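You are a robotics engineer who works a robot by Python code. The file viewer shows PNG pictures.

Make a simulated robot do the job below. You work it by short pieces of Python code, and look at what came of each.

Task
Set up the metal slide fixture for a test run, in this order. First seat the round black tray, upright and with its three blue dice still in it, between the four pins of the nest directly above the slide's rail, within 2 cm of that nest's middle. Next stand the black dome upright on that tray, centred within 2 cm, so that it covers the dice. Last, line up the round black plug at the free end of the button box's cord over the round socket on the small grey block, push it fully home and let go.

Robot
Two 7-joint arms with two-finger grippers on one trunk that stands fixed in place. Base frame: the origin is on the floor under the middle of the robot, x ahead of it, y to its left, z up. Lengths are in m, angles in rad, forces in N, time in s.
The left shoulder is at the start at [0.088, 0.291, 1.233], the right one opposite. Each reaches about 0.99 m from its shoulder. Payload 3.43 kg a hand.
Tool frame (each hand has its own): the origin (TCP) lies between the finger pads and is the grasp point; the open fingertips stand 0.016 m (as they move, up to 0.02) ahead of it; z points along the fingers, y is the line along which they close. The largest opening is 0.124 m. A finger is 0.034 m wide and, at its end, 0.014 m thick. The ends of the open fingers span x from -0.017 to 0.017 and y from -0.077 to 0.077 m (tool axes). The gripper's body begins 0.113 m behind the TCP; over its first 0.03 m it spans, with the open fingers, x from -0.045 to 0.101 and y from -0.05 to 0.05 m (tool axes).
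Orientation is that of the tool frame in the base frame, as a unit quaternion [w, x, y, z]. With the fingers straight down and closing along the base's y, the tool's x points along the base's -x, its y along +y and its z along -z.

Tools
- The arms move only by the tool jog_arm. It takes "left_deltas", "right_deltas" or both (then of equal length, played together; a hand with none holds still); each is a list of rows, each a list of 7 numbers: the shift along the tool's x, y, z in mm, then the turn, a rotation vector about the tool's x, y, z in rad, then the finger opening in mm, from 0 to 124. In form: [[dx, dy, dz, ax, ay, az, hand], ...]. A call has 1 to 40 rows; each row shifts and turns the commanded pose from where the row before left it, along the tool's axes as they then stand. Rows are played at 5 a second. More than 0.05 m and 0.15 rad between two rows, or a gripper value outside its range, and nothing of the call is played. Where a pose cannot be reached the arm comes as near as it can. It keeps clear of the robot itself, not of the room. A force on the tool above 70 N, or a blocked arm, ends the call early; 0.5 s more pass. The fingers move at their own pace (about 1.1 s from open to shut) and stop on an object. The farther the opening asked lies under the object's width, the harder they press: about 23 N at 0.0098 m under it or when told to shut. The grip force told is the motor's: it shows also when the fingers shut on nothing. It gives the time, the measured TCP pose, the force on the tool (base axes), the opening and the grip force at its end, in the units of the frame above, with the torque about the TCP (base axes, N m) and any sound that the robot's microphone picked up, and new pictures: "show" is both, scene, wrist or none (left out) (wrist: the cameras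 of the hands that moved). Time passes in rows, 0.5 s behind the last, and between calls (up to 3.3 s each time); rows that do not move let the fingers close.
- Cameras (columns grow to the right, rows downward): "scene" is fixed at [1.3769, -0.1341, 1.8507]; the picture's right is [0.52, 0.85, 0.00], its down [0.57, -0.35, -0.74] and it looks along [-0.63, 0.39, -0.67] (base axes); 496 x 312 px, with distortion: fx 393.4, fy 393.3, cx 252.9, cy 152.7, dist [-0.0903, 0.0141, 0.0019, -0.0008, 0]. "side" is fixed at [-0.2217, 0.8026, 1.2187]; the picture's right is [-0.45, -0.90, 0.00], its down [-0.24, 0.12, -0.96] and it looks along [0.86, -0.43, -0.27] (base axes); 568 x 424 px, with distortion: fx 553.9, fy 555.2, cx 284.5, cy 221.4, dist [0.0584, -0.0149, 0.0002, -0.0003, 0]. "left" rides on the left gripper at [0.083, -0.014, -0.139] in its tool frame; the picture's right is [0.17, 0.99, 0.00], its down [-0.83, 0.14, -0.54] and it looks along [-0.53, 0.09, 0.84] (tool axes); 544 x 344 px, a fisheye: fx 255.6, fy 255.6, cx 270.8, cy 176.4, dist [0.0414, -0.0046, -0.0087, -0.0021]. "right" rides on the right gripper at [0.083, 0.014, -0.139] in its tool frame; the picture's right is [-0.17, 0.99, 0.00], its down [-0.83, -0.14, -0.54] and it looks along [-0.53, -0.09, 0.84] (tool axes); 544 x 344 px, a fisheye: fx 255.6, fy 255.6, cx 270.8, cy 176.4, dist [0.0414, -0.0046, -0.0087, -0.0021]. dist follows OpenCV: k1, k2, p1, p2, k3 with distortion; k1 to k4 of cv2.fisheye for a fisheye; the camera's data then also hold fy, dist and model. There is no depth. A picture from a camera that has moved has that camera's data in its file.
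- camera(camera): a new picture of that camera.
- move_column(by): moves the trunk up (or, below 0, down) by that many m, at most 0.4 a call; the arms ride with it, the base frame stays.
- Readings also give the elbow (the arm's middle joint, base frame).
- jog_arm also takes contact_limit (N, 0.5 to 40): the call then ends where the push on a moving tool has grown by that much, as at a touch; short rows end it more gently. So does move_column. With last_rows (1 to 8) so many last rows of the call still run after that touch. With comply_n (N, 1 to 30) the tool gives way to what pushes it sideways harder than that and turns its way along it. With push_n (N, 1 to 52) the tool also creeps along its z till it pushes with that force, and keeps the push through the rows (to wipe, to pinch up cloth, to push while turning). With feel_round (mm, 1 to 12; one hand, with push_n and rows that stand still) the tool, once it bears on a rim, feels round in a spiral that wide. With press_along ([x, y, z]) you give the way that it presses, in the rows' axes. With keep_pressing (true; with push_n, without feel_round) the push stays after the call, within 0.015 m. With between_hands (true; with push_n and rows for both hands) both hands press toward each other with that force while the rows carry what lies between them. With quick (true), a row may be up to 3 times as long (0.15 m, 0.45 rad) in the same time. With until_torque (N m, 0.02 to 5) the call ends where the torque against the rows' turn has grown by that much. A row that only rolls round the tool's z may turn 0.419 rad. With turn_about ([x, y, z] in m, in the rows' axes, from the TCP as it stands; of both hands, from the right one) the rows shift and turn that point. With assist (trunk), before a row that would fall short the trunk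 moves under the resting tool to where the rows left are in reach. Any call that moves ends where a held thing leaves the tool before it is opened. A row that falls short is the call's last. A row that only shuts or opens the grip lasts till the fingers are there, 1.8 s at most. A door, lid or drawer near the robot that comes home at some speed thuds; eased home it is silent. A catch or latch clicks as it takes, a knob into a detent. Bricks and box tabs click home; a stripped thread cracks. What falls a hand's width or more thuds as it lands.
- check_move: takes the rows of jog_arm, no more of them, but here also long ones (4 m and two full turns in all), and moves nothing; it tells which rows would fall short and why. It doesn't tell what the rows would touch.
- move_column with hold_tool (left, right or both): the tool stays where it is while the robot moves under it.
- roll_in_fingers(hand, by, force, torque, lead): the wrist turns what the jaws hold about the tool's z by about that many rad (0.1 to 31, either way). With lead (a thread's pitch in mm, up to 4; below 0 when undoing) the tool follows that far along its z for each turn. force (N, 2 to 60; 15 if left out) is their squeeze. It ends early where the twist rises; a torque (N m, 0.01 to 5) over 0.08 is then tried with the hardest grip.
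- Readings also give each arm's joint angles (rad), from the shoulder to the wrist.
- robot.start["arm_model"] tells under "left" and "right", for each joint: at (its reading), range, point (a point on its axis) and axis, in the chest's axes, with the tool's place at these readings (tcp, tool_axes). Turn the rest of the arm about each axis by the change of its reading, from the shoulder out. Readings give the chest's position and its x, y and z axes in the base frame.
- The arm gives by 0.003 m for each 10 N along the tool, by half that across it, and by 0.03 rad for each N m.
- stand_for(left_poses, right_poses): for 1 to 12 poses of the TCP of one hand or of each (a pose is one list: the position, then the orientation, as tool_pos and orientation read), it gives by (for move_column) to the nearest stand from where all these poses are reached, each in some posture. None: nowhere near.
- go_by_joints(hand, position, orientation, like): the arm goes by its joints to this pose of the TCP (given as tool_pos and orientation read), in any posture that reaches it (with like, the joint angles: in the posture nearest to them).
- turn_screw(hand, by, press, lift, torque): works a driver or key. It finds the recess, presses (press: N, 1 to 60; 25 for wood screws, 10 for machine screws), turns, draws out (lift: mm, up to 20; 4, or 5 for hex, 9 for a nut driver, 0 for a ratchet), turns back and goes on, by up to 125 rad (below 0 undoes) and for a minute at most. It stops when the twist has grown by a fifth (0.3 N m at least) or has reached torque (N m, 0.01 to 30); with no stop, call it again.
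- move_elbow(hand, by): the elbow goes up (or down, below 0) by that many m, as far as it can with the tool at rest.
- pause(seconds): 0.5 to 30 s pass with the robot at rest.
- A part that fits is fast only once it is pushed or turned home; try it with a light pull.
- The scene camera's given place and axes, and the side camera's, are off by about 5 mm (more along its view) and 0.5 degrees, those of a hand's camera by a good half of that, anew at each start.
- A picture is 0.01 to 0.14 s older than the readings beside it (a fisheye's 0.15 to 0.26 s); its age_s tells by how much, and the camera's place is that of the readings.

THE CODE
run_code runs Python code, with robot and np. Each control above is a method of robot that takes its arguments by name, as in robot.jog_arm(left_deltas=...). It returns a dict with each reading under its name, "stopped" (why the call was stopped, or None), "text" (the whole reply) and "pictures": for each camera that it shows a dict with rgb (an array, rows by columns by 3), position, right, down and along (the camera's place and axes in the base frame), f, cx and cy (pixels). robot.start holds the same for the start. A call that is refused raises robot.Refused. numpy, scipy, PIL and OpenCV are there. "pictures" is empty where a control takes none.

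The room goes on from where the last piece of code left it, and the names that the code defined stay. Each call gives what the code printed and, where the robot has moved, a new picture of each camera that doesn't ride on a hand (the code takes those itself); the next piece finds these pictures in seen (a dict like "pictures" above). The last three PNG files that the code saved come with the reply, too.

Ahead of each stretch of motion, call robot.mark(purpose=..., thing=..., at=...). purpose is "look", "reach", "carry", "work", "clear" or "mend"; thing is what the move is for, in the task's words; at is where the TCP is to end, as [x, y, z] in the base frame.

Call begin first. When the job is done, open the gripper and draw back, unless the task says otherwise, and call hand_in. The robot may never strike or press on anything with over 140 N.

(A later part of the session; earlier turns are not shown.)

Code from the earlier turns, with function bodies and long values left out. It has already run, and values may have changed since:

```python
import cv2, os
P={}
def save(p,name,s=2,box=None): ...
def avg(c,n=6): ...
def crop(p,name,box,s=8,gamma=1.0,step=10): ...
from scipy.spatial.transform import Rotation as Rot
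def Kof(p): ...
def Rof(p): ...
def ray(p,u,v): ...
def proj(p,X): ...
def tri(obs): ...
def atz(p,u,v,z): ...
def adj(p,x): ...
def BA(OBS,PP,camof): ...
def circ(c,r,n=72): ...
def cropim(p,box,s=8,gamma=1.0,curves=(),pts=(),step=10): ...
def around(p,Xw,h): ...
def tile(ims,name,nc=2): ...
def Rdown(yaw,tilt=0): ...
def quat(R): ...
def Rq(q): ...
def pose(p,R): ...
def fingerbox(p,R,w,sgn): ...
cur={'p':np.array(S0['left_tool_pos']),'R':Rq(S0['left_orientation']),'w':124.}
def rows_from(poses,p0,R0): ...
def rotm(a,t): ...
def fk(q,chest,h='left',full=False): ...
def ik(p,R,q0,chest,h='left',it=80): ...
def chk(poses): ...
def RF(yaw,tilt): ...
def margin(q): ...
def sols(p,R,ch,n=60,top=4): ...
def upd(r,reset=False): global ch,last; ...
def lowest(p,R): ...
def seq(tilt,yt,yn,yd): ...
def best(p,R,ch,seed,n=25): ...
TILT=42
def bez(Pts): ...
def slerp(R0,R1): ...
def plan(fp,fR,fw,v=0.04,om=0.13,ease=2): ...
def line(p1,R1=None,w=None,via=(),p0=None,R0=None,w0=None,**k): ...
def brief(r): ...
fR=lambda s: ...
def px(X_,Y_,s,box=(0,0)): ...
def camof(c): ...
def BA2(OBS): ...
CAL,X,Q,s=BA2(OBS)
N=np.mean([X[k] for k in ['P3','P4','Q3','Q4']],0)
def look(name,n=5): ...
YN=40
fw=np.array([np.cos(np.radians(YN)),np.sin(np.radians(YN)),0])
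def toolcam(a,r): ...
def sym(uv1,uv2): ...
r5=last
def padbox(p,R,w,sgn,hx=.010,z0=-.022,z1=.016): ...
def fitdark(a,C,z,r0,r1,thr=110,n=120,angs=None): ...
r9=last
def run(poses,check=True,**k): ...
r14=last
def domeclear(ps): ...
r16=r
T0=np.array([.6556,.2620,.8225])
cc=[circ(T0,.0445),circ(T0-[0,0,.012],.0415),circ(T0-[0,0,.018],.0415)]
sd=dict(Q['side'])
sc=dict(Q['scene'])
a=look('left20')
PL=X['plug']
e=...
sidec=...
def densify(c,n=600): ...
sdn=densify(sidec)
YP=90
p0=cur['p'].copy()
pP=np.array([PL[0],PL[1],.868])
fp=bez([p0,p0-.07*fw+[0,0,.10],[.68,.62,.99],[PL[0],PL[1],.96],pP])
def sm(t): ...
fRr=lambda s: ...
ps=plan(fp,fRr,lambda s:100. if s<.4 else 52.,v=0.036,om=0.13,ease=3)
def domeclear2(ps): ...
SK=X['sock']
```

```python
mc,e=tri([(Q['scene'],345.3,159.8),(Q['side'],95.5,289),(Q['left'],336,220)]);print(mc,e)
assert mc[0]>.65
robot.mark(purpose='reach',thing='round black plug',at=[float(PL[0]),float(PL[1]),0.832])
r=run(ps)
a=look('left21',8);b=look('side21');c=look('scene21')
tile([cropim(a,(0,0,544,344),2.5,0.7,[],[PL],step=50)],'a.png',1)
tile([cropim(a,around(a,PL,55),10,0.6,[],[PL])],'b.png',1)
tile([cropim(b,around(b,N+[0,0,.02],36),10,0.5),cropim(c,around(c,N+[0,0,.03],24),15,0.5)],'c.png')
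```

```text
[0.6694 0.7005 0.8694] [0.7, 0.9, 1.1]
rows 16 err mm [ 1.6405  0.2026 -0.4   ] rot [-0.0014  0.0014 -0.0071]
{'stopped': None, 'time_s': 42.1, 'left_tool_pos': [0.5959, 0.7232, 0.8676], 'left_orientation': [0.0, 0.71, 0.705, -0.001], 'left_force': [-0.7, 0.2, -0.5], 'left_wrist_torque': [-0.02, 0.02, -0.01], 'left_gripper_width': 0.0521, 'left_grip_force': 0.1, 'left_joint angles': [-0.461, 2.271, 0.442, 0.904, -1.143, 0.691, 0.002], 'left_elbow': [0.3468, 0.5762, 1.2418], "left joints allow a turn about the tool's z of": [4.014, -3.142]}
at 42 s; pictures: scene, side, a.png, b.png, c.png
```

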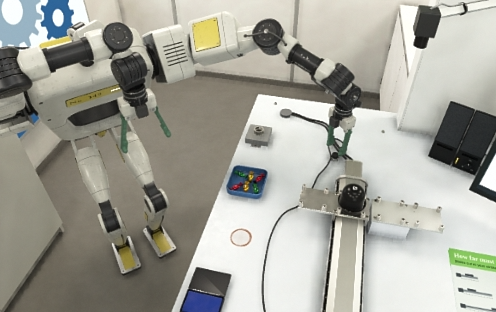

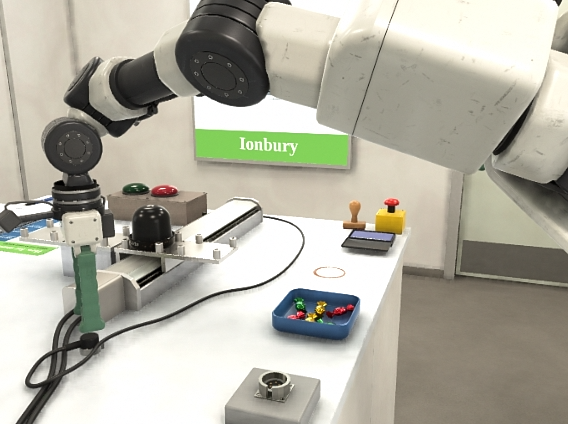

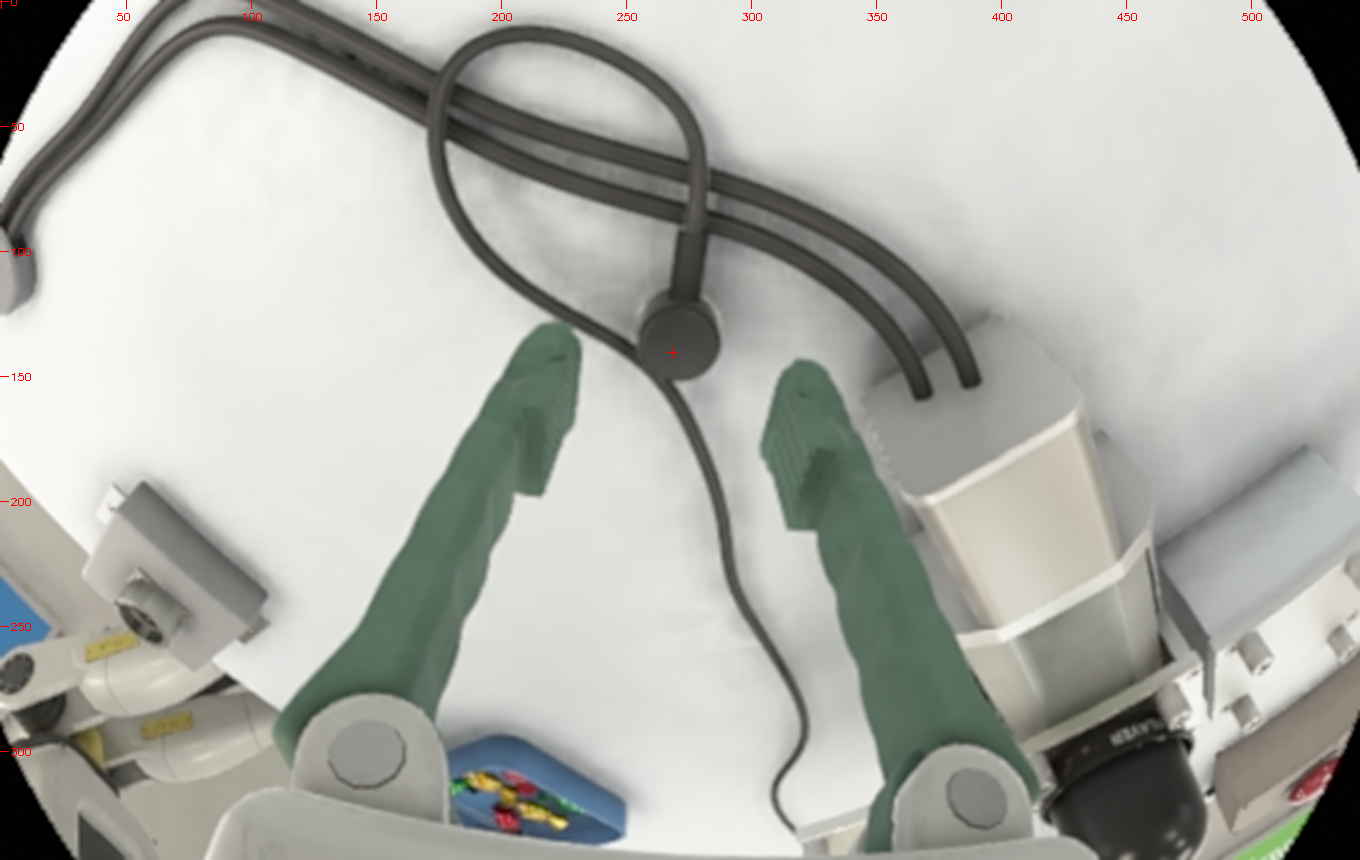

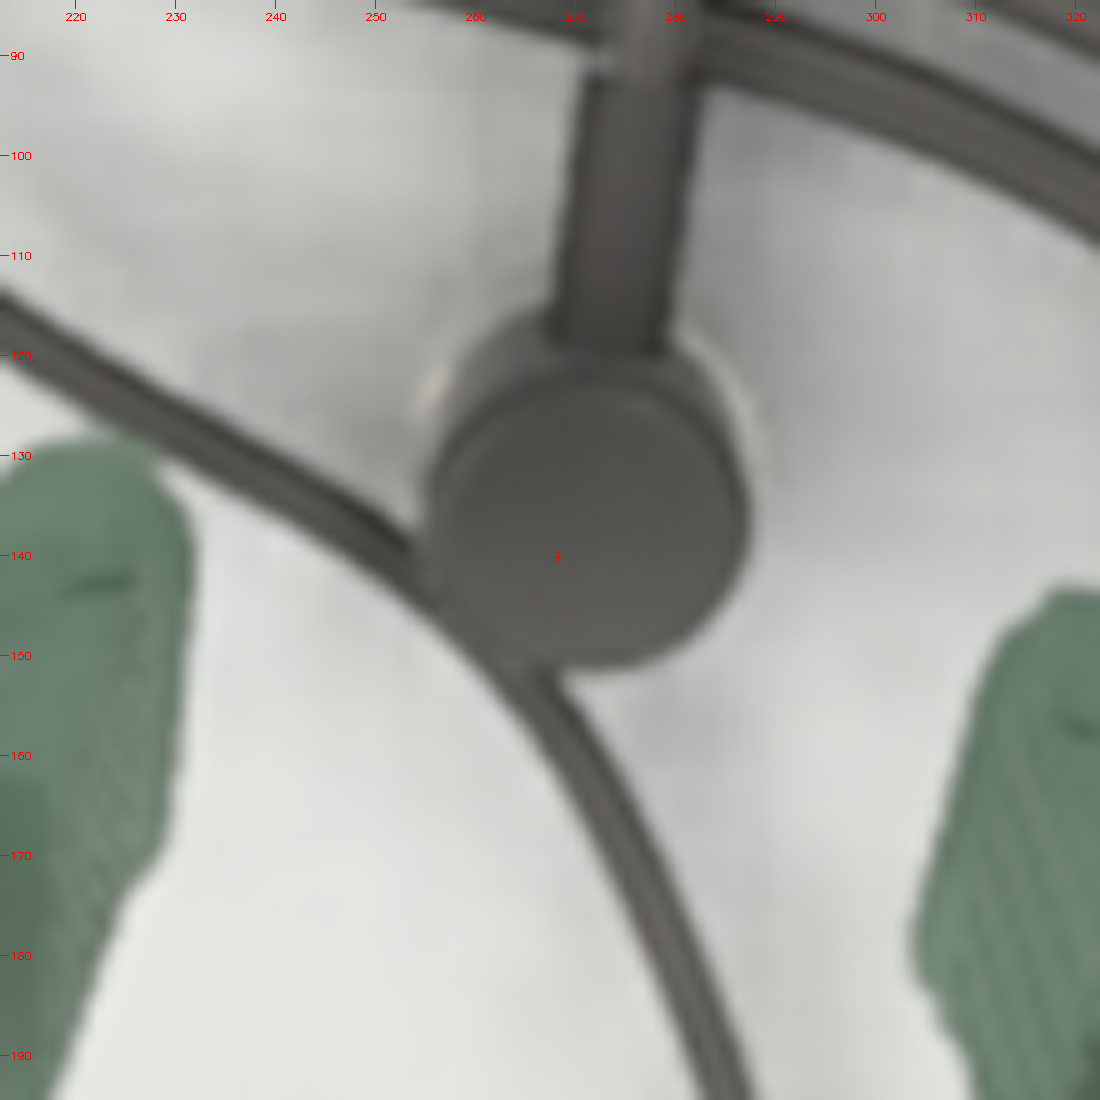

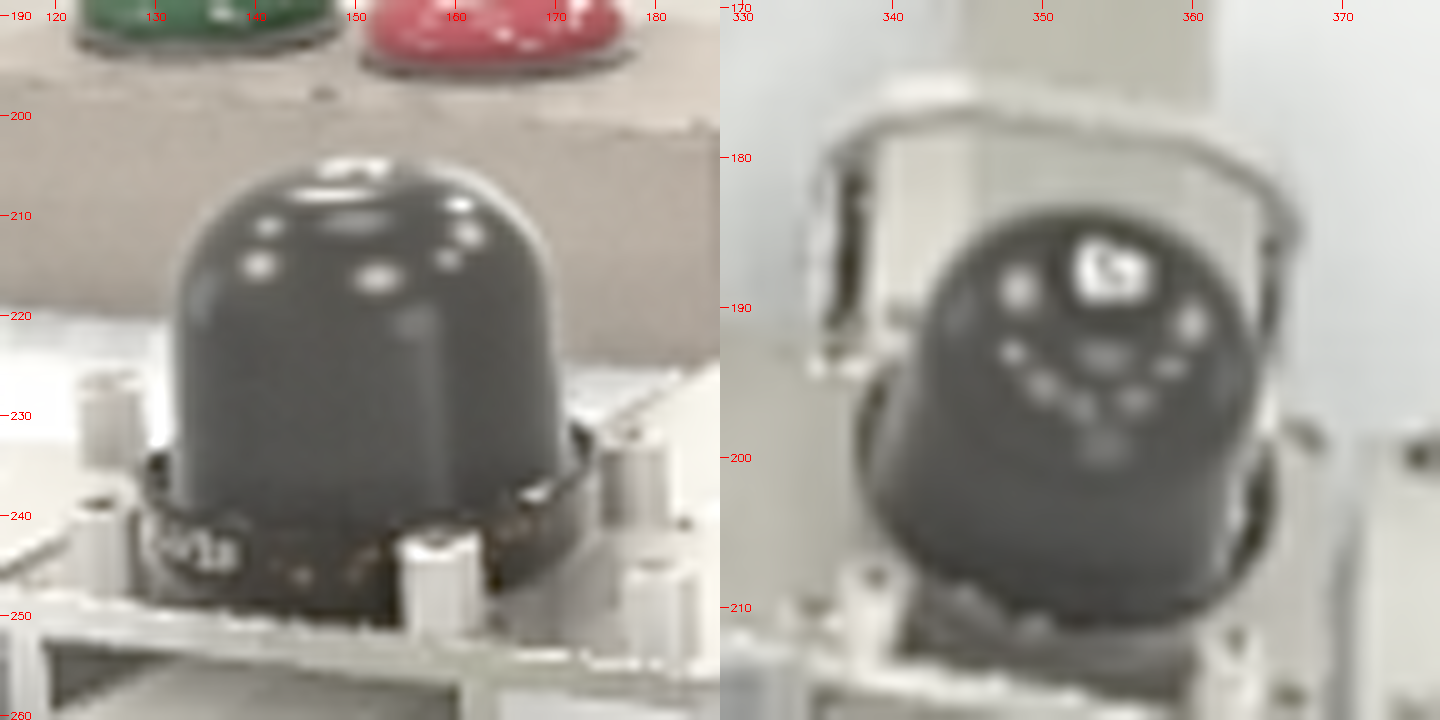

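```python
r21=last
for n,rr in [('left5',r5),('left9',r9),('left14',r14),('left16',r16),('left21',r21)]:
    t=toolcam(P[n],rr);print(n,t['position'],t['along'],t['right'])
a=Q['left21']
top,e=tri([(a,271.2,136.6),(Q['side'],89.0,335.8),(Q['scene'],335,153.9)]);print('top',top,e)
end,e=tri([(a,276.8,89.7),(Q['side'],65.3,347.2)]);print('end',end,e)
tp=atz(a,271.2,136.6,top[2]);print(tp,'diam',np.linalg.norm(atz(a,254.7,136.6,top[2]-.002)-atz(a,287.7,136.6,top[2]-.002)))
for z in (.817,.8195):
    e1=atz(a,276.7,94,z);e2=atz(a,273.8,115,z);print(z,e1,e2,np.degrees(np.arctan2(*(e1-e2)[1::-1])),np.degrees(np.arctan2(*(e1-tp)[1::-1])))
def ortho(a,C,z,h=0.05,n=700,gamma=.6):
    from scipy.ndimage import map_coordinates
    g=np.linspace(-h,h,n);xx,yy=np.meshgrid(C[0]+g,C[1]-g);uv=proj(a,np.c_[xx.ravel(),yy.ravel(),np.full(n*n,z)])
    im=np.stack([map_coordinates(np.asarray(a['rgb'],float)[...,k],[uv[:,1],uv[:,0]],order=3) for k in range(3)],1).reshape(n,n,3)
    im=(255*(im.clip(0,255)/255)**gamma).astype(np.uint8).copy()
    for t in np.arange(-.1,.1001,.01):
        u=int(round((t+h)/2/h*(n-1)));cv2.line(im,(u,0),(u,10),(255,0,0));cv2.line(im,(0,u),(10,u),(255,0,0))
    cv2.drawMarker(im,(n//2,n//2),(255,0,0),cv2.MARKER_CROSS,10,1);return im
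tile([ortho(a,tp,.817),ortho(a,tp,.8255)],'a.png')
ts=atz(Q['side'],89,335.8,top[2])
def plugcurves(c,yaw,z0=.8025):
    d=np.array([np.cos(np.radians(yaw)),np.sin(np.radians(yaw)),0]);c=np.array(c)
    b=np.array([c[0],c[1],0.])
    return [circ(c,.0122),circ(b+[0,0,.8125],.0132),circ(b+[0,0,.8125],.0152),circ(b+[0,0,z0],.0152),np.array([b+[0,0,.8195],b+[0,0,.8195]+.035*d]),np.array([b-.0155*d+[0,0,.8125],b-.020*d+[0,0,.8125],b-.02*d+[0,0,z0],b-.0155*d+[0,0,z0]])]
tile([cropim(sd,(60,325,110,362),16,0.7,plugcurves(ts,93)),cropim(a,(240,85,305,160),8,0.6,plugcurves(tp,93))],'b.png')
```

```text
left5 [ 0.0841 -0.013  -0.139 ] [-0.5311  0.0916  0.8424] [ 0.1657  0.9862 -0.0028]
left9 [ 0.0843 -0.0144 -0.1389] [-0.5314  0.0908  0.8423] [ 0.1677  0.9857 -0.0004]
left14 [ 0.0848 -0.0135 -0.1401] [-0.5331  0.0895  0.8413] [0.1675 0.9858 0.0012]
left16 [ 0.0828 -0.015  -0.1386] [-0.5316  0.0892  0.8423] [ 0.1642  0.9864 -0.0009]
left21 [ 0.0815 -0.0145 -0.1394] [-0.53    0.0896  0.8432] [ 0.1661  0.9862 -0.0004]
top [0.5946 0.7245 0.8264] [2.3, 1.3, 1.5]
end [0.5948 0.7591 0.815 ] [2.1, 2.1]
[0.596  0.7264 0.8264] diam 0.02604920974327996
0.817 [0.595  0.7583 0.817 ] [0.5957 0.7411 0.817 ] 92.03922150227721 91.66704820558083
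0.8195 [0.5949 0.759  0.8195] [0.5955 0.7419 0.8195] 92.03922150227736 91.9010349466826
at 42 s; pictures: a.png, b.png
```

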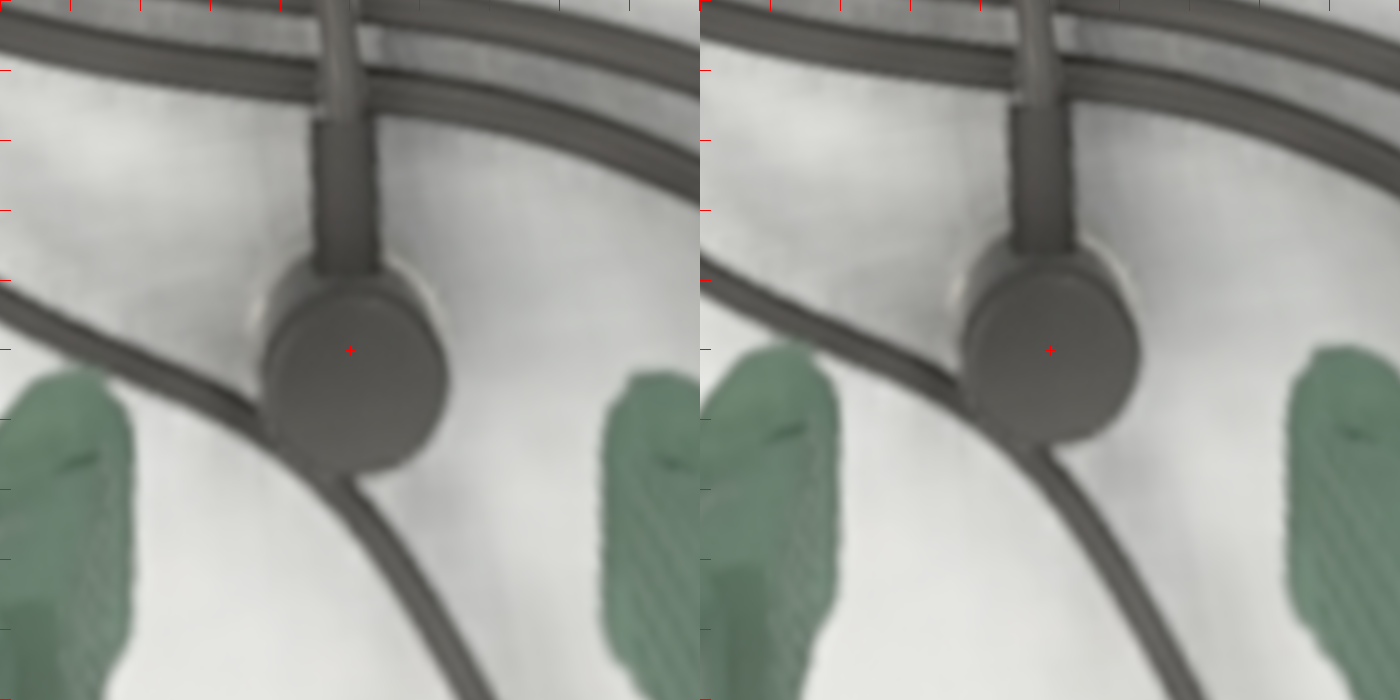

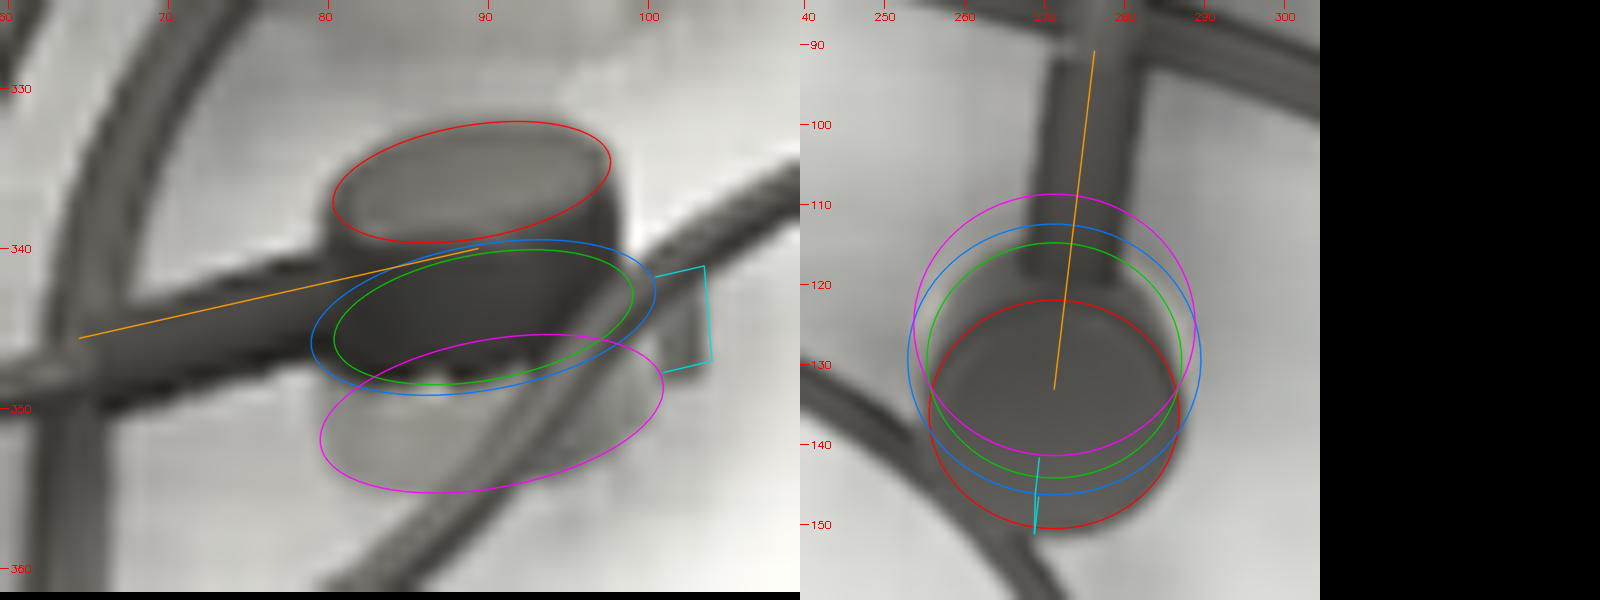

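```python
SK=X['sock'];ks=atz(Q['side'],273.9,378.7,SK[2]);print(SK,ks)
def keyl(c,ang,r0=.0155,r1=.020,hw=.003):
    d=np.array([np.cos(np.radians(ang)),np.sin(np.radians(ang)),0]);n=np.array([-d[1],d[0],0]);c=np.array(c)
    return np.array([c+r0*d+hw*n,c+r1*d+hw*n,c+r1*d-hw*n,c+r0*d-hw*n])
cc=[circ(ks,.0198),circ(ks,.0157),circ(ks-[0,0,.008],.0157),circ(ks-[0,0,.016],.0198),keyl(ks,135)]
tile([cropim(sd,(250,365,298,407),16,0.7,step=5),cropim(sd,(250,365,298,407),16,0.7,cc,step=5)],'a.png')
k1=atz(Q['left1'],301.9,39.7,SK[2])
tile([ortho(Q['left1'],k1,SK[2],.03,gamma=.8),cropim(Q['left21'],(35,220,85,270),14,.8)],'b.png')
for u,v in [('A','B'),('B','C')]: print(np.degrees(np.arctan2(*(X[v]-X[u])[1::-1])))
p=np.array(last['left_tool_pos']);R=Rq(last['left_orientation'])
tile([cropim(Q['side21'],(60,290,120,360),12,0.7,[fingerbox(p,R,.052,1),fingerbox(p,R,.052,-1)],step=5)],'c.png',1)
```

```text
[0.3305 0.5404 0.8479] [0.3304 0.5405 0.8479]
45.43031706233087
135.5742801562606
at 42 s; pictures: a.png, b.png, c.png
```

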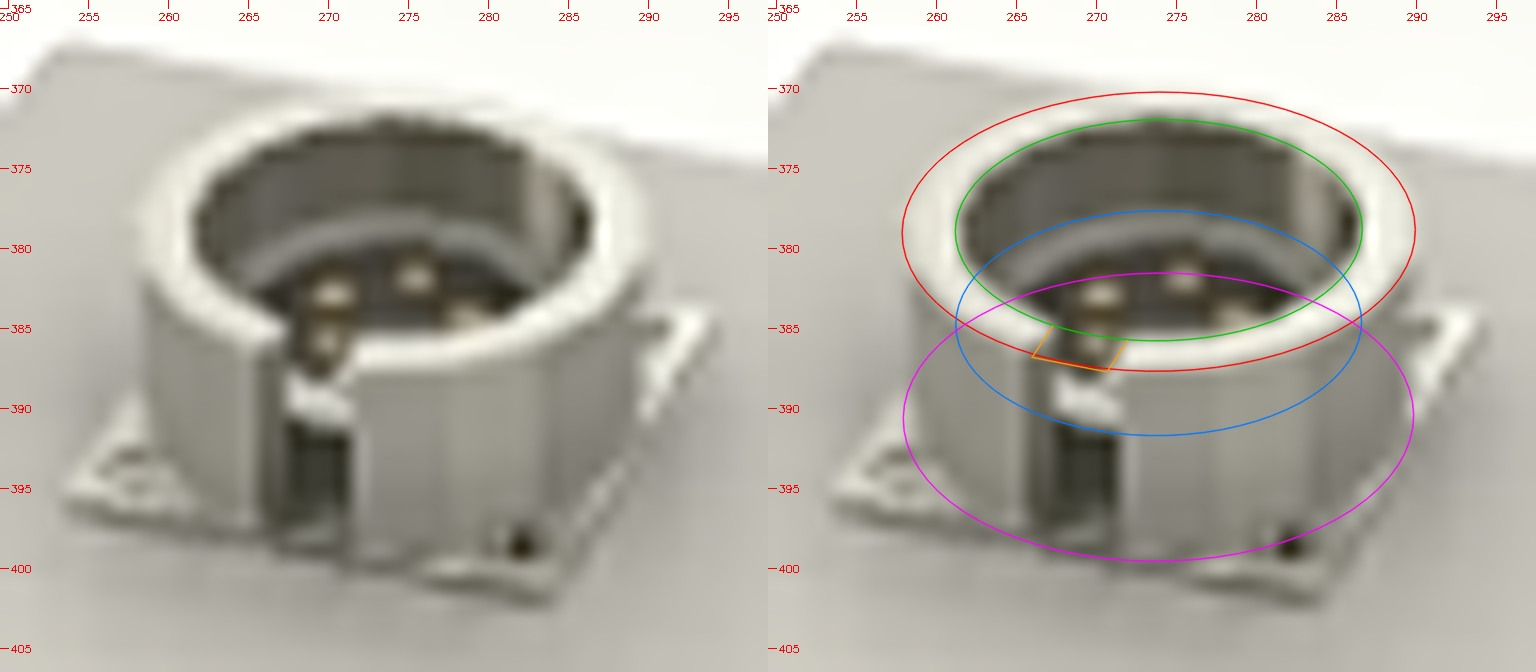

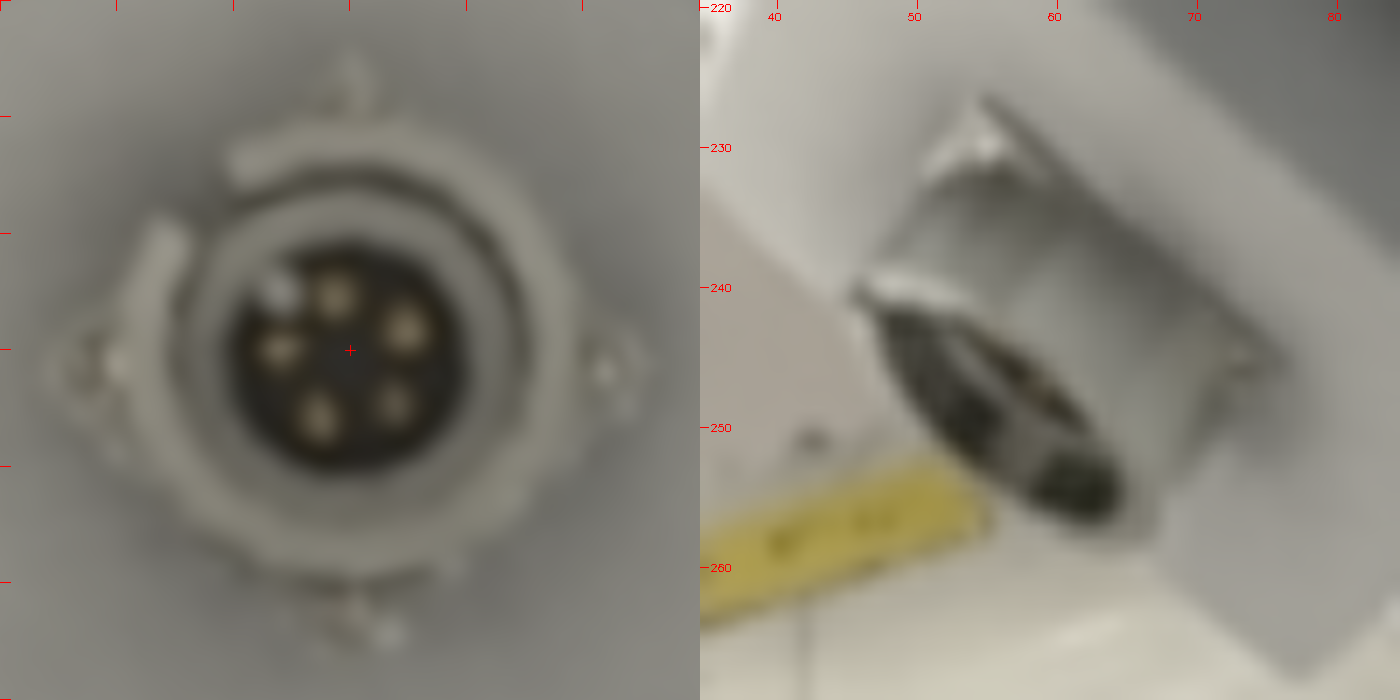

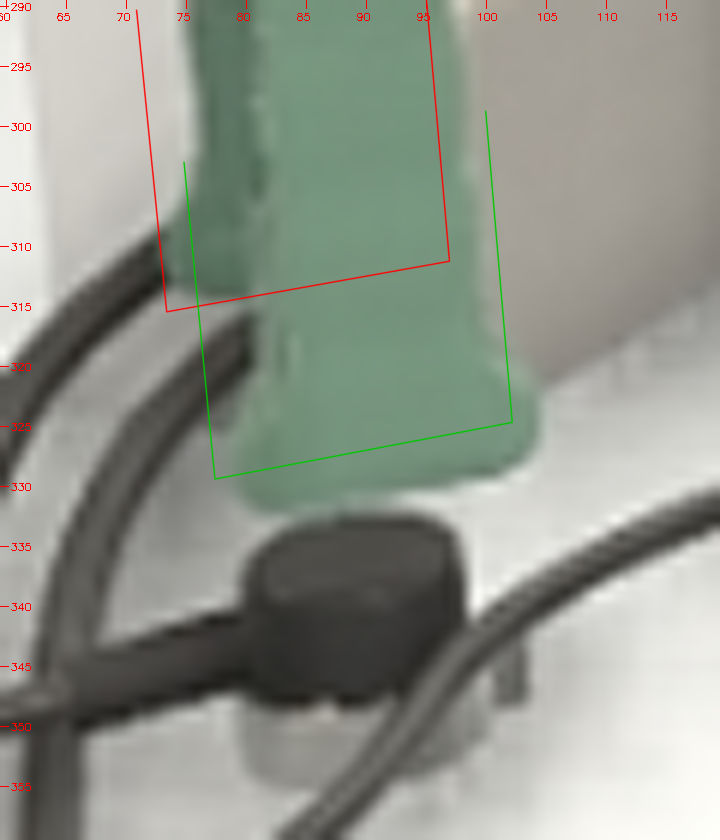

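```python
YP=92
pP=np.array([.5944,.7252,.847])
r=run([(np.array([.5944,.7245,.861]),RF(91,0),36.),(np.array([.5944,.7252,.852]),RF(YP,0),36.),(pP,RF(YP,0),36.)])
a=look('left22',8);b=look('side22')
p=np.array(r['left_tool_pos']);R=Rq(r['left_orientation'])
tile([cropim(a,(215,100,325,210),7,0.6,[],[np.r_[p[:2],.8264]]),cropim(b,(60,300,120,365),12,0.7,step=5)],'a.png')
```

```text
rows 3 err mm [1.6 0.7 1.2] rot [-0.      0.0028 -0.0066]
{'stopped': None, 'time_s': 43.1, 'left_tool_pos': [0.596, 0.7259, 0.8482], 'left_orientation': [-0.001, 0.697, 0.717, -0.001], 'left_force': [0.3, 0.2, 0.2], 'left_wrist_torque': [-0.04, 0.02, 0.01], 'left_gripper_width': 0.036, 'left_grip_force': 0.1, 'left_joint angles': [-0.51, 2.264, 0.461, 0.892, -1.11, 0.681, 0.049], 'left_elbow': [0.3448, 0.5772, 1.2287], "left joints allow a turn about the tool's z of": [4.014, -3.142]}
at 43 s; pictures: scene, side, a.png
```

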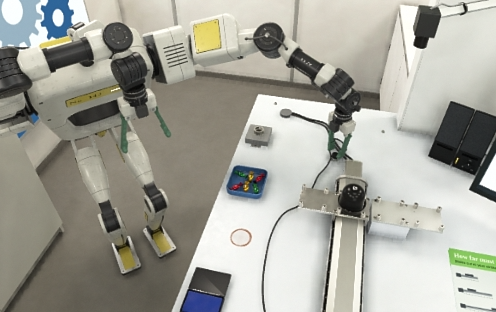

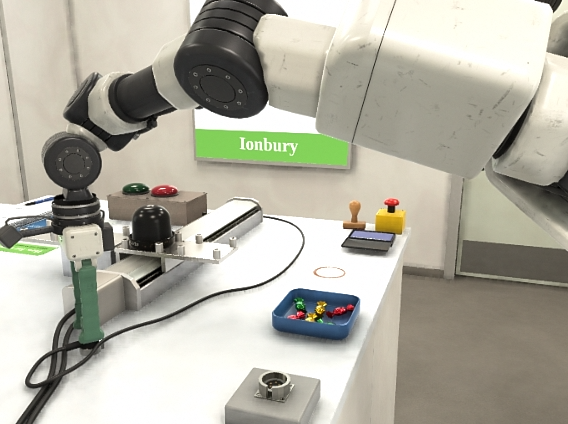

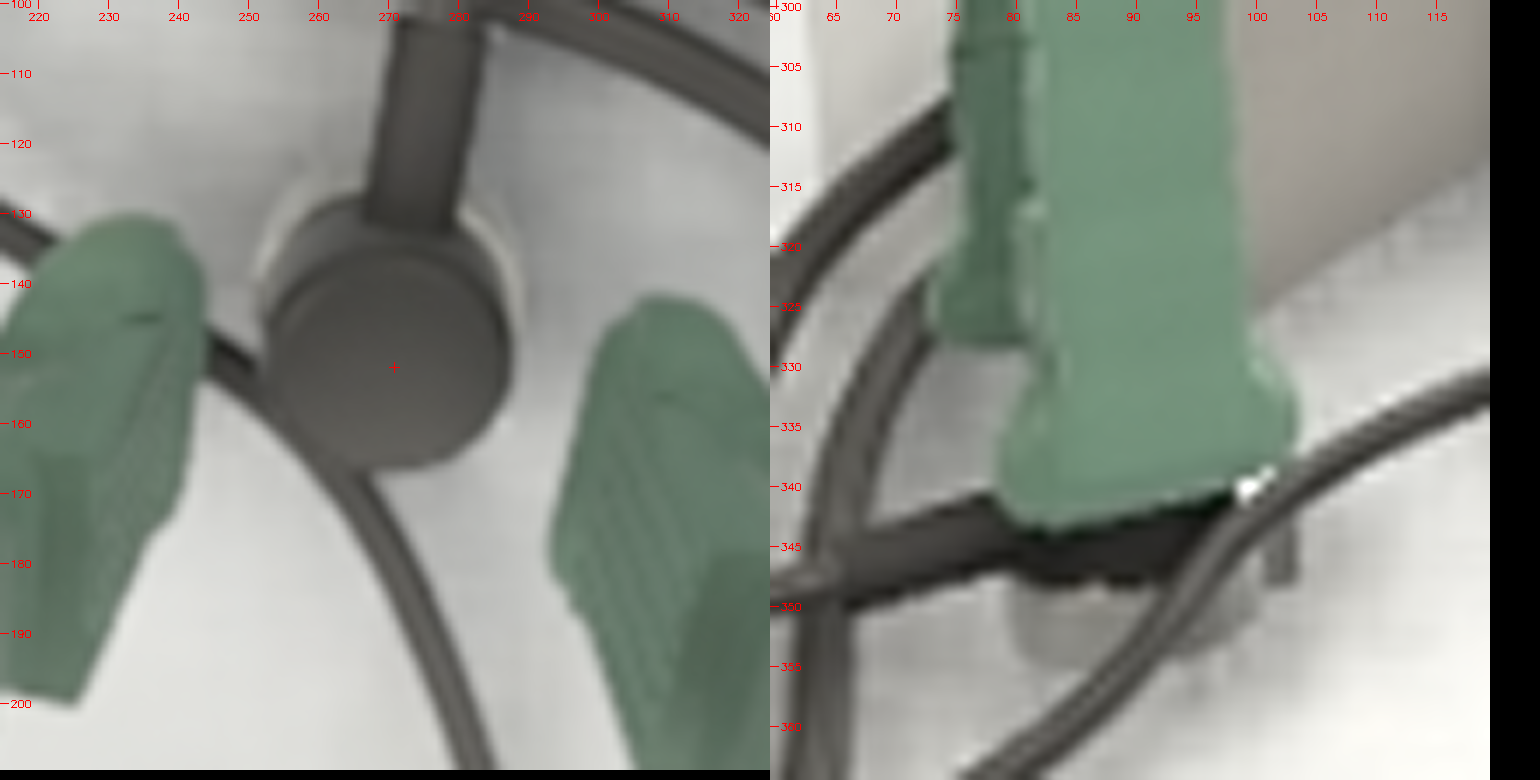

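```python
pG=np.array([.5941,.7253,.8322])
r=run([(np.r_[pG[:2],z],RF(YP,0),36.) for z in (.841,.836,.8322)])
a=look('left23',8);b=look('side23');c=look('scene23')
p=np.array(r['left_tool_pos']);R=Rq(r['left_orientation'])
tile([cropim(a,(205,100,325,220),6,0.6,[],[np.r_[p[:2],.8264]]),cropim(b,(55,310,125,375),11,0.7,step=5)],'a.png')
```

```text
rows 3 err mm [ 2.  -1.   0.6] rot [-0.      0.0028 -0.0066]
{'stopped': None, 'time_s': 43.9, 'left_tool_pos': [0.5961, 0.7243, 0.8328], 'left_orientation': [-0.001, 0.697, 0.717, -0.001], 'left_force': [-1.3, -0.5, 0.3], 'left_wrist_torque': [0.01, 0.05, 0.02], 'left_gripper_width': 0.036, 'left_grip_force': 0.2, 'left_joint angles': [-0.536, 2.258, 0.473, 0.895, -1.084, 0.668, 0.065], 'left_elbow': [0.3504, 0.578, 1.2222], "left joints allow a turn about the tool's z of": [4.014, -3.142]}
at 44 s; pictures: scene, side, a.png
```

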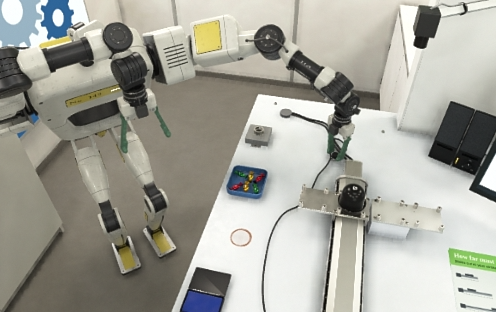

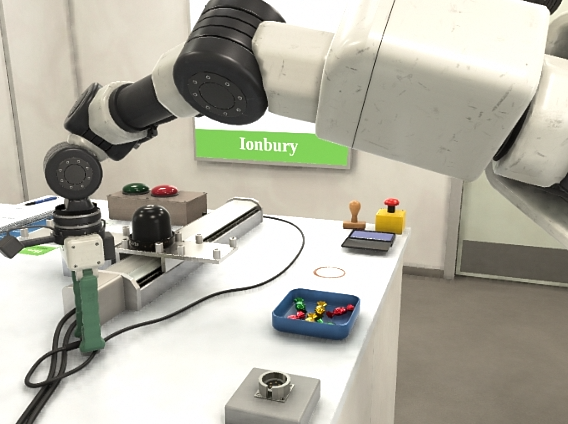

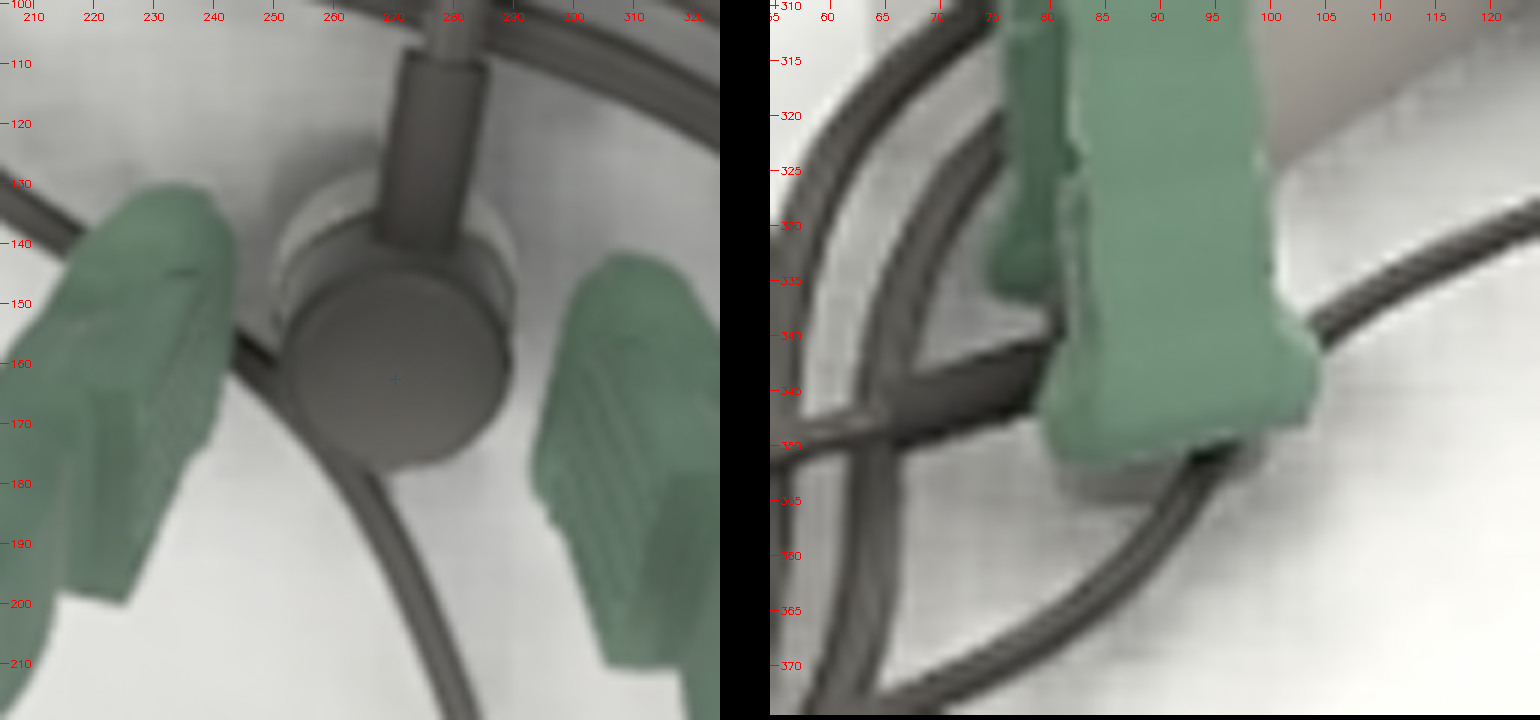

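```python
r=run([(pG,RF(YP,0),14.)])
a=look('left24',8);b=look('side24');r24=r
p=np.array(r['left_tool_pos']);R=Rq(r['left_orientation'])
tile([cropim(a,(205,100,325,220),6,0.6,[],[np.r_[p[:2],.8264]]),cropim(b,(55,310,125,375),11,0.7,step=5)],'a.png')
```

```text
rows 1 err mm [ 2.2 -0.5  0.5] rot [-0.      0.0028 -0.0066]
{'stopped': None, 'time_s': 44.7, 'left_tool_pos': [0.5963, 0.7248, 0.8327], 'left_orientation': [-0.001, 0.697, 0.717, -0.001], 'left_force': [-0.2, 0.1, 0.9], 'left_mean force': [-0.21, -0.12, 0.91], 'left_wrist_torque': [0.01, -0.02, -0.01], 'left_gripper_width': 0.0261, 'left_grip_force': 22.8, 'left_joint angles': [-0.538, 2.258, 0.471, 0.894, -1.084, 0.67, 0.065], 'left_elbow': [0.3504, 0.578, 1.2222], 'right_mean force': [-0.09, -0.35, -0.24], "left joints allow a turn about the tool's z of": [4.014, -3.142]}
at 45 s; pictures: scene, side, a.png
```

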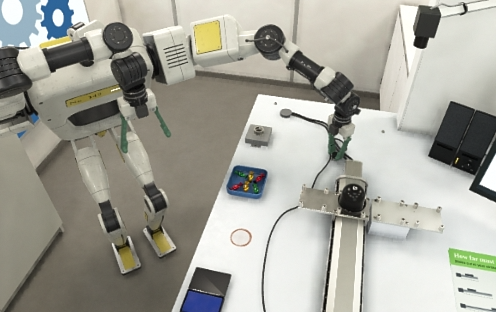

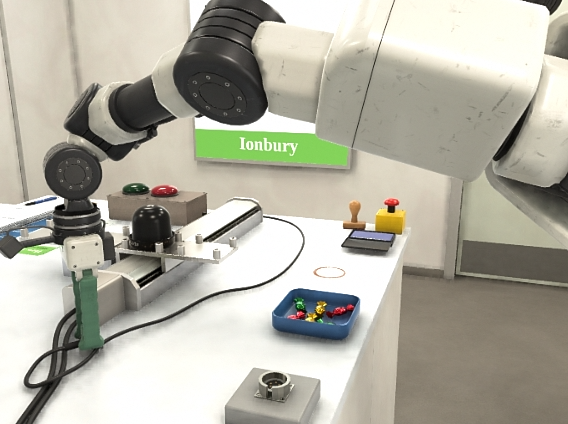

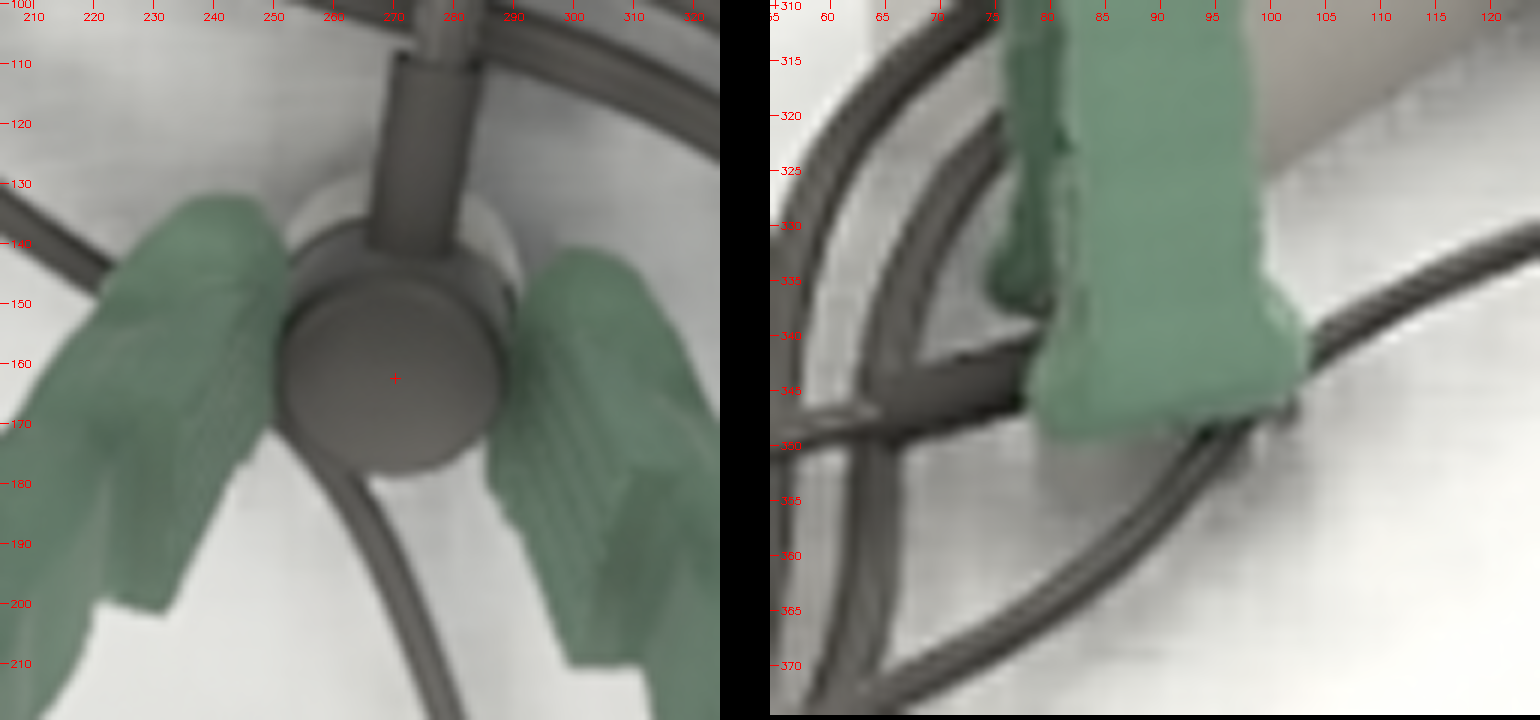

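```python
robot.mark(purpose='carry',thing='round black plug',at=[float(SK[0]),float(SK[1]),0.885])
p0=cur['p'].copy()
r=run(line([.597,.727,.882],via=[p0+[.009,.009,.012]],v=0.014,ease=2))
a=look('left25',8);b=look('side25',8);c=look('scene25');r25=r
p=np.array(r['left_tool_pos']);R=Rq(r['left_orientation'])
tile([cropim(a,(205,100,325,220),6,0.6),cropim(b,around(b,p-[0,0,.025],33),11,0.7,step=5)],'a.png')
tile([cropim(a,(0,0,544,344),2,0.7,step=50)],'b.png',1)
```

```text
rows 6 err mm [0.6 0.2 1.1] rot [-0.      0.0028 -0.0038]
{'stopped': None, 'time_s': 46.3, 'left_tool_pos': [0.5976, 0.7272, 0.8831], 'left_orientation': [-0.001, 0.696, 0.718, -0.001], 'left_force': [0.2, 0.3, -0.9], 'left_wrist_torque': [-0.01, 0.0, 0.02], 'left_gripper_width': 0.0261, 'left_grip_force': 22.8, 'left_joint angles': [-0.45, 2.299, 0.405, 0.86, -1.155, 0.742, 0.012], 'left_elbow': [0.3495, 0.5699, 1.2484], "left joints allow a turn about the tool's z of": [4.014, -3.142]}
at 46 s; pictures: scene, side, a.png, b.png
```

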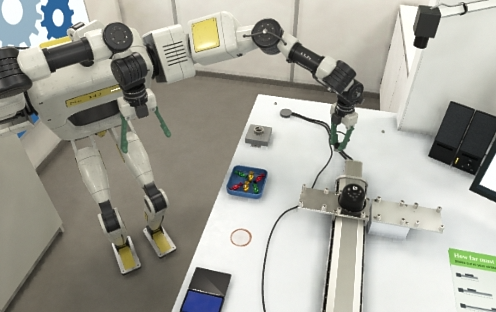

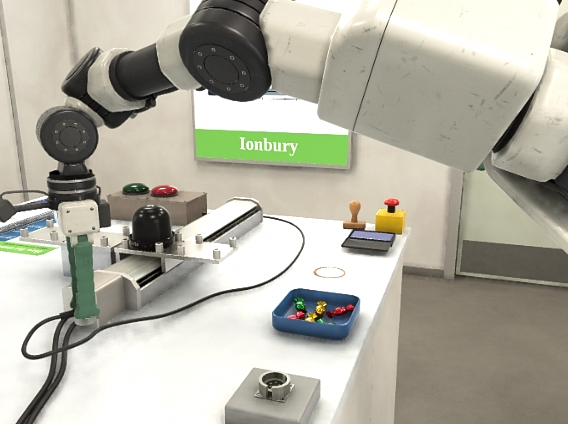

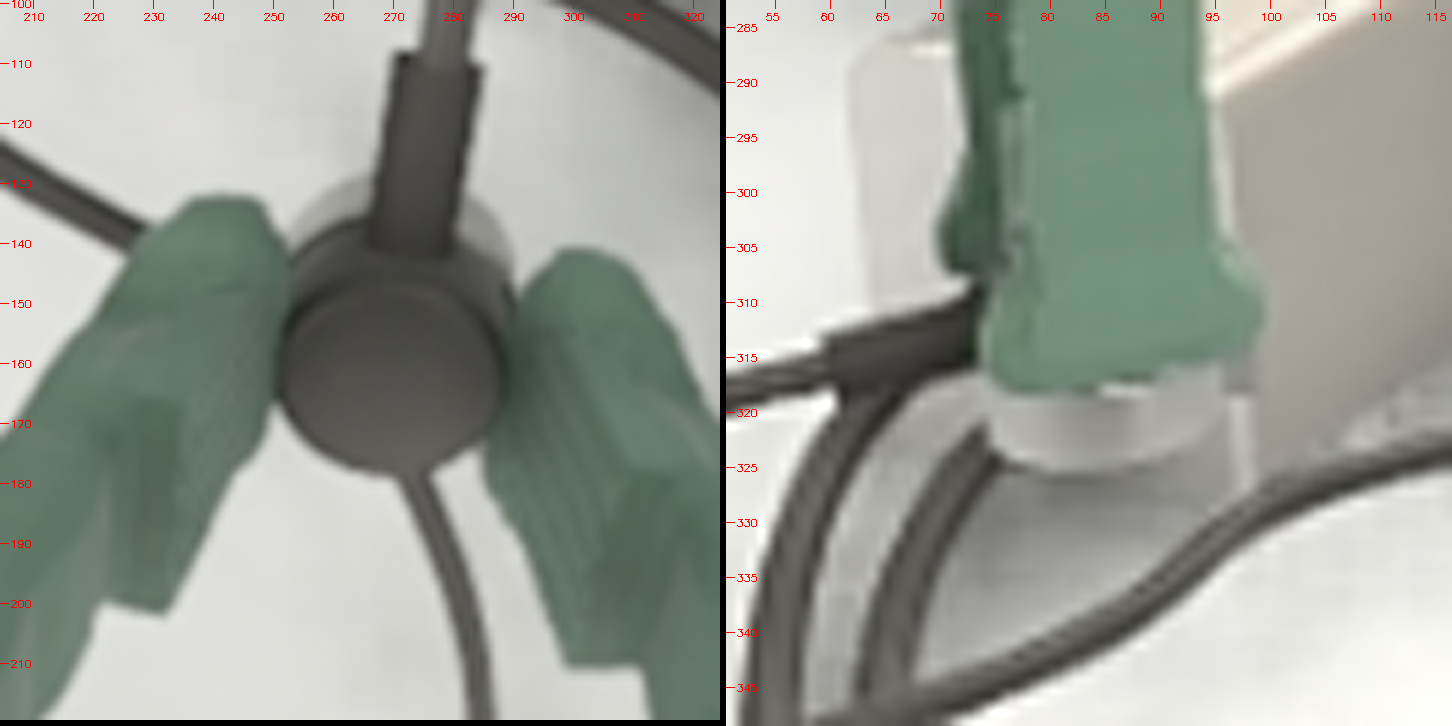

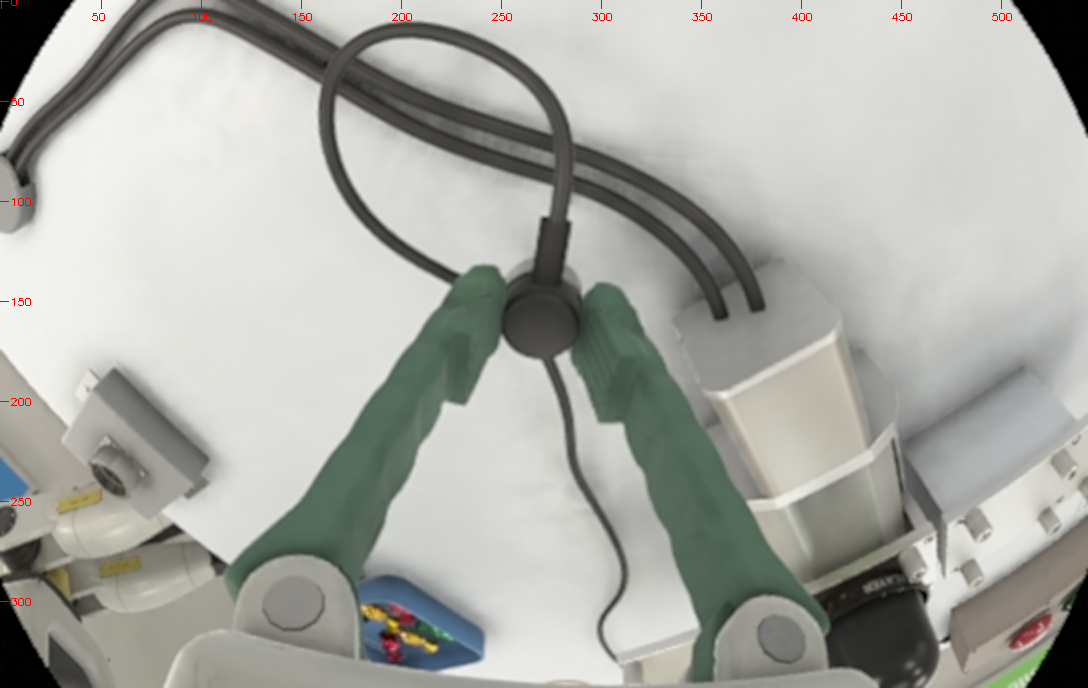

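```python
def plugmodel(c,Rp):  # c: top centre; Rp columns: cord dir, side, up
    def ci(z,r): t=np.linspace(0,2*np.pi,60);return np.c_[r*np.cos(t),r*np.sin(t),np.full(60,z)]
    L=[ci(-.001,.0128),ci(-.014,.013),ci(-.014,.0149),ci(-.024,.0149),np.array([[0,0,-.0083],[.0335,0,-.0083]]),np.array([[-.015,0,-.015],[-.0193,0,-.015],[-.0193,0,-.024],[-.015,0,-.024]])]
    t=np.linspace(0,2*np.pi,30);L.append(np.c_[np.full(30,.0335),.0046*np.cos(t),-.0083+.0046*np.sin(t)])
    return [np.array(c)+l@Rp.T for l in L]
def Rplug(yaw,pitch,roll=0): return Rot.from_euler('ZYX',[yaw,-pitch,roll],degrees=True).as_matrix()
ims=[]
a=Q['left22'];c0=atz(a,270.3,150.9,.8254)+[0,0,.001];ims.append(cropim(a,(245,95,300,175),8,0.6,plugmodel(c0,Rplug(92,0))))
a=Q['left25'];zt=.8264+.0504
for pt in (0,5):
    c1=atz(a,269.7,162.2,zt-.001)+[0,0,.001];ims.append(cropim(a,(245,102,300,182),8,0.6,plugmodel(c1,Rplug(92,pt))))
tile(ims,'a.png',3);print(c1-r25['left_tool_pos'])
b=Q['side25'];ims=[cropim(sd,(58,325,108,360),14,0.7,plugmodel(ts,Rplug(92,0)),step=5),cropim(b,(53,295,103,330),14,0.7,step=5)]
for pt in (0,5):
    Rp=Rplug(92,pt);cb=atz(b,85.0,320.5,zt-.024)
    ims.append(cropim(b,(53,295,103,330),14,0.7,plugmodel(cb+.024*Rp[:,2],Rp),step=5))
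tile(ims,'b.png',2)
```

```text
[-0.     -0.0004 -0.0063]
at 46 s; pictures: a.png, b.png
```

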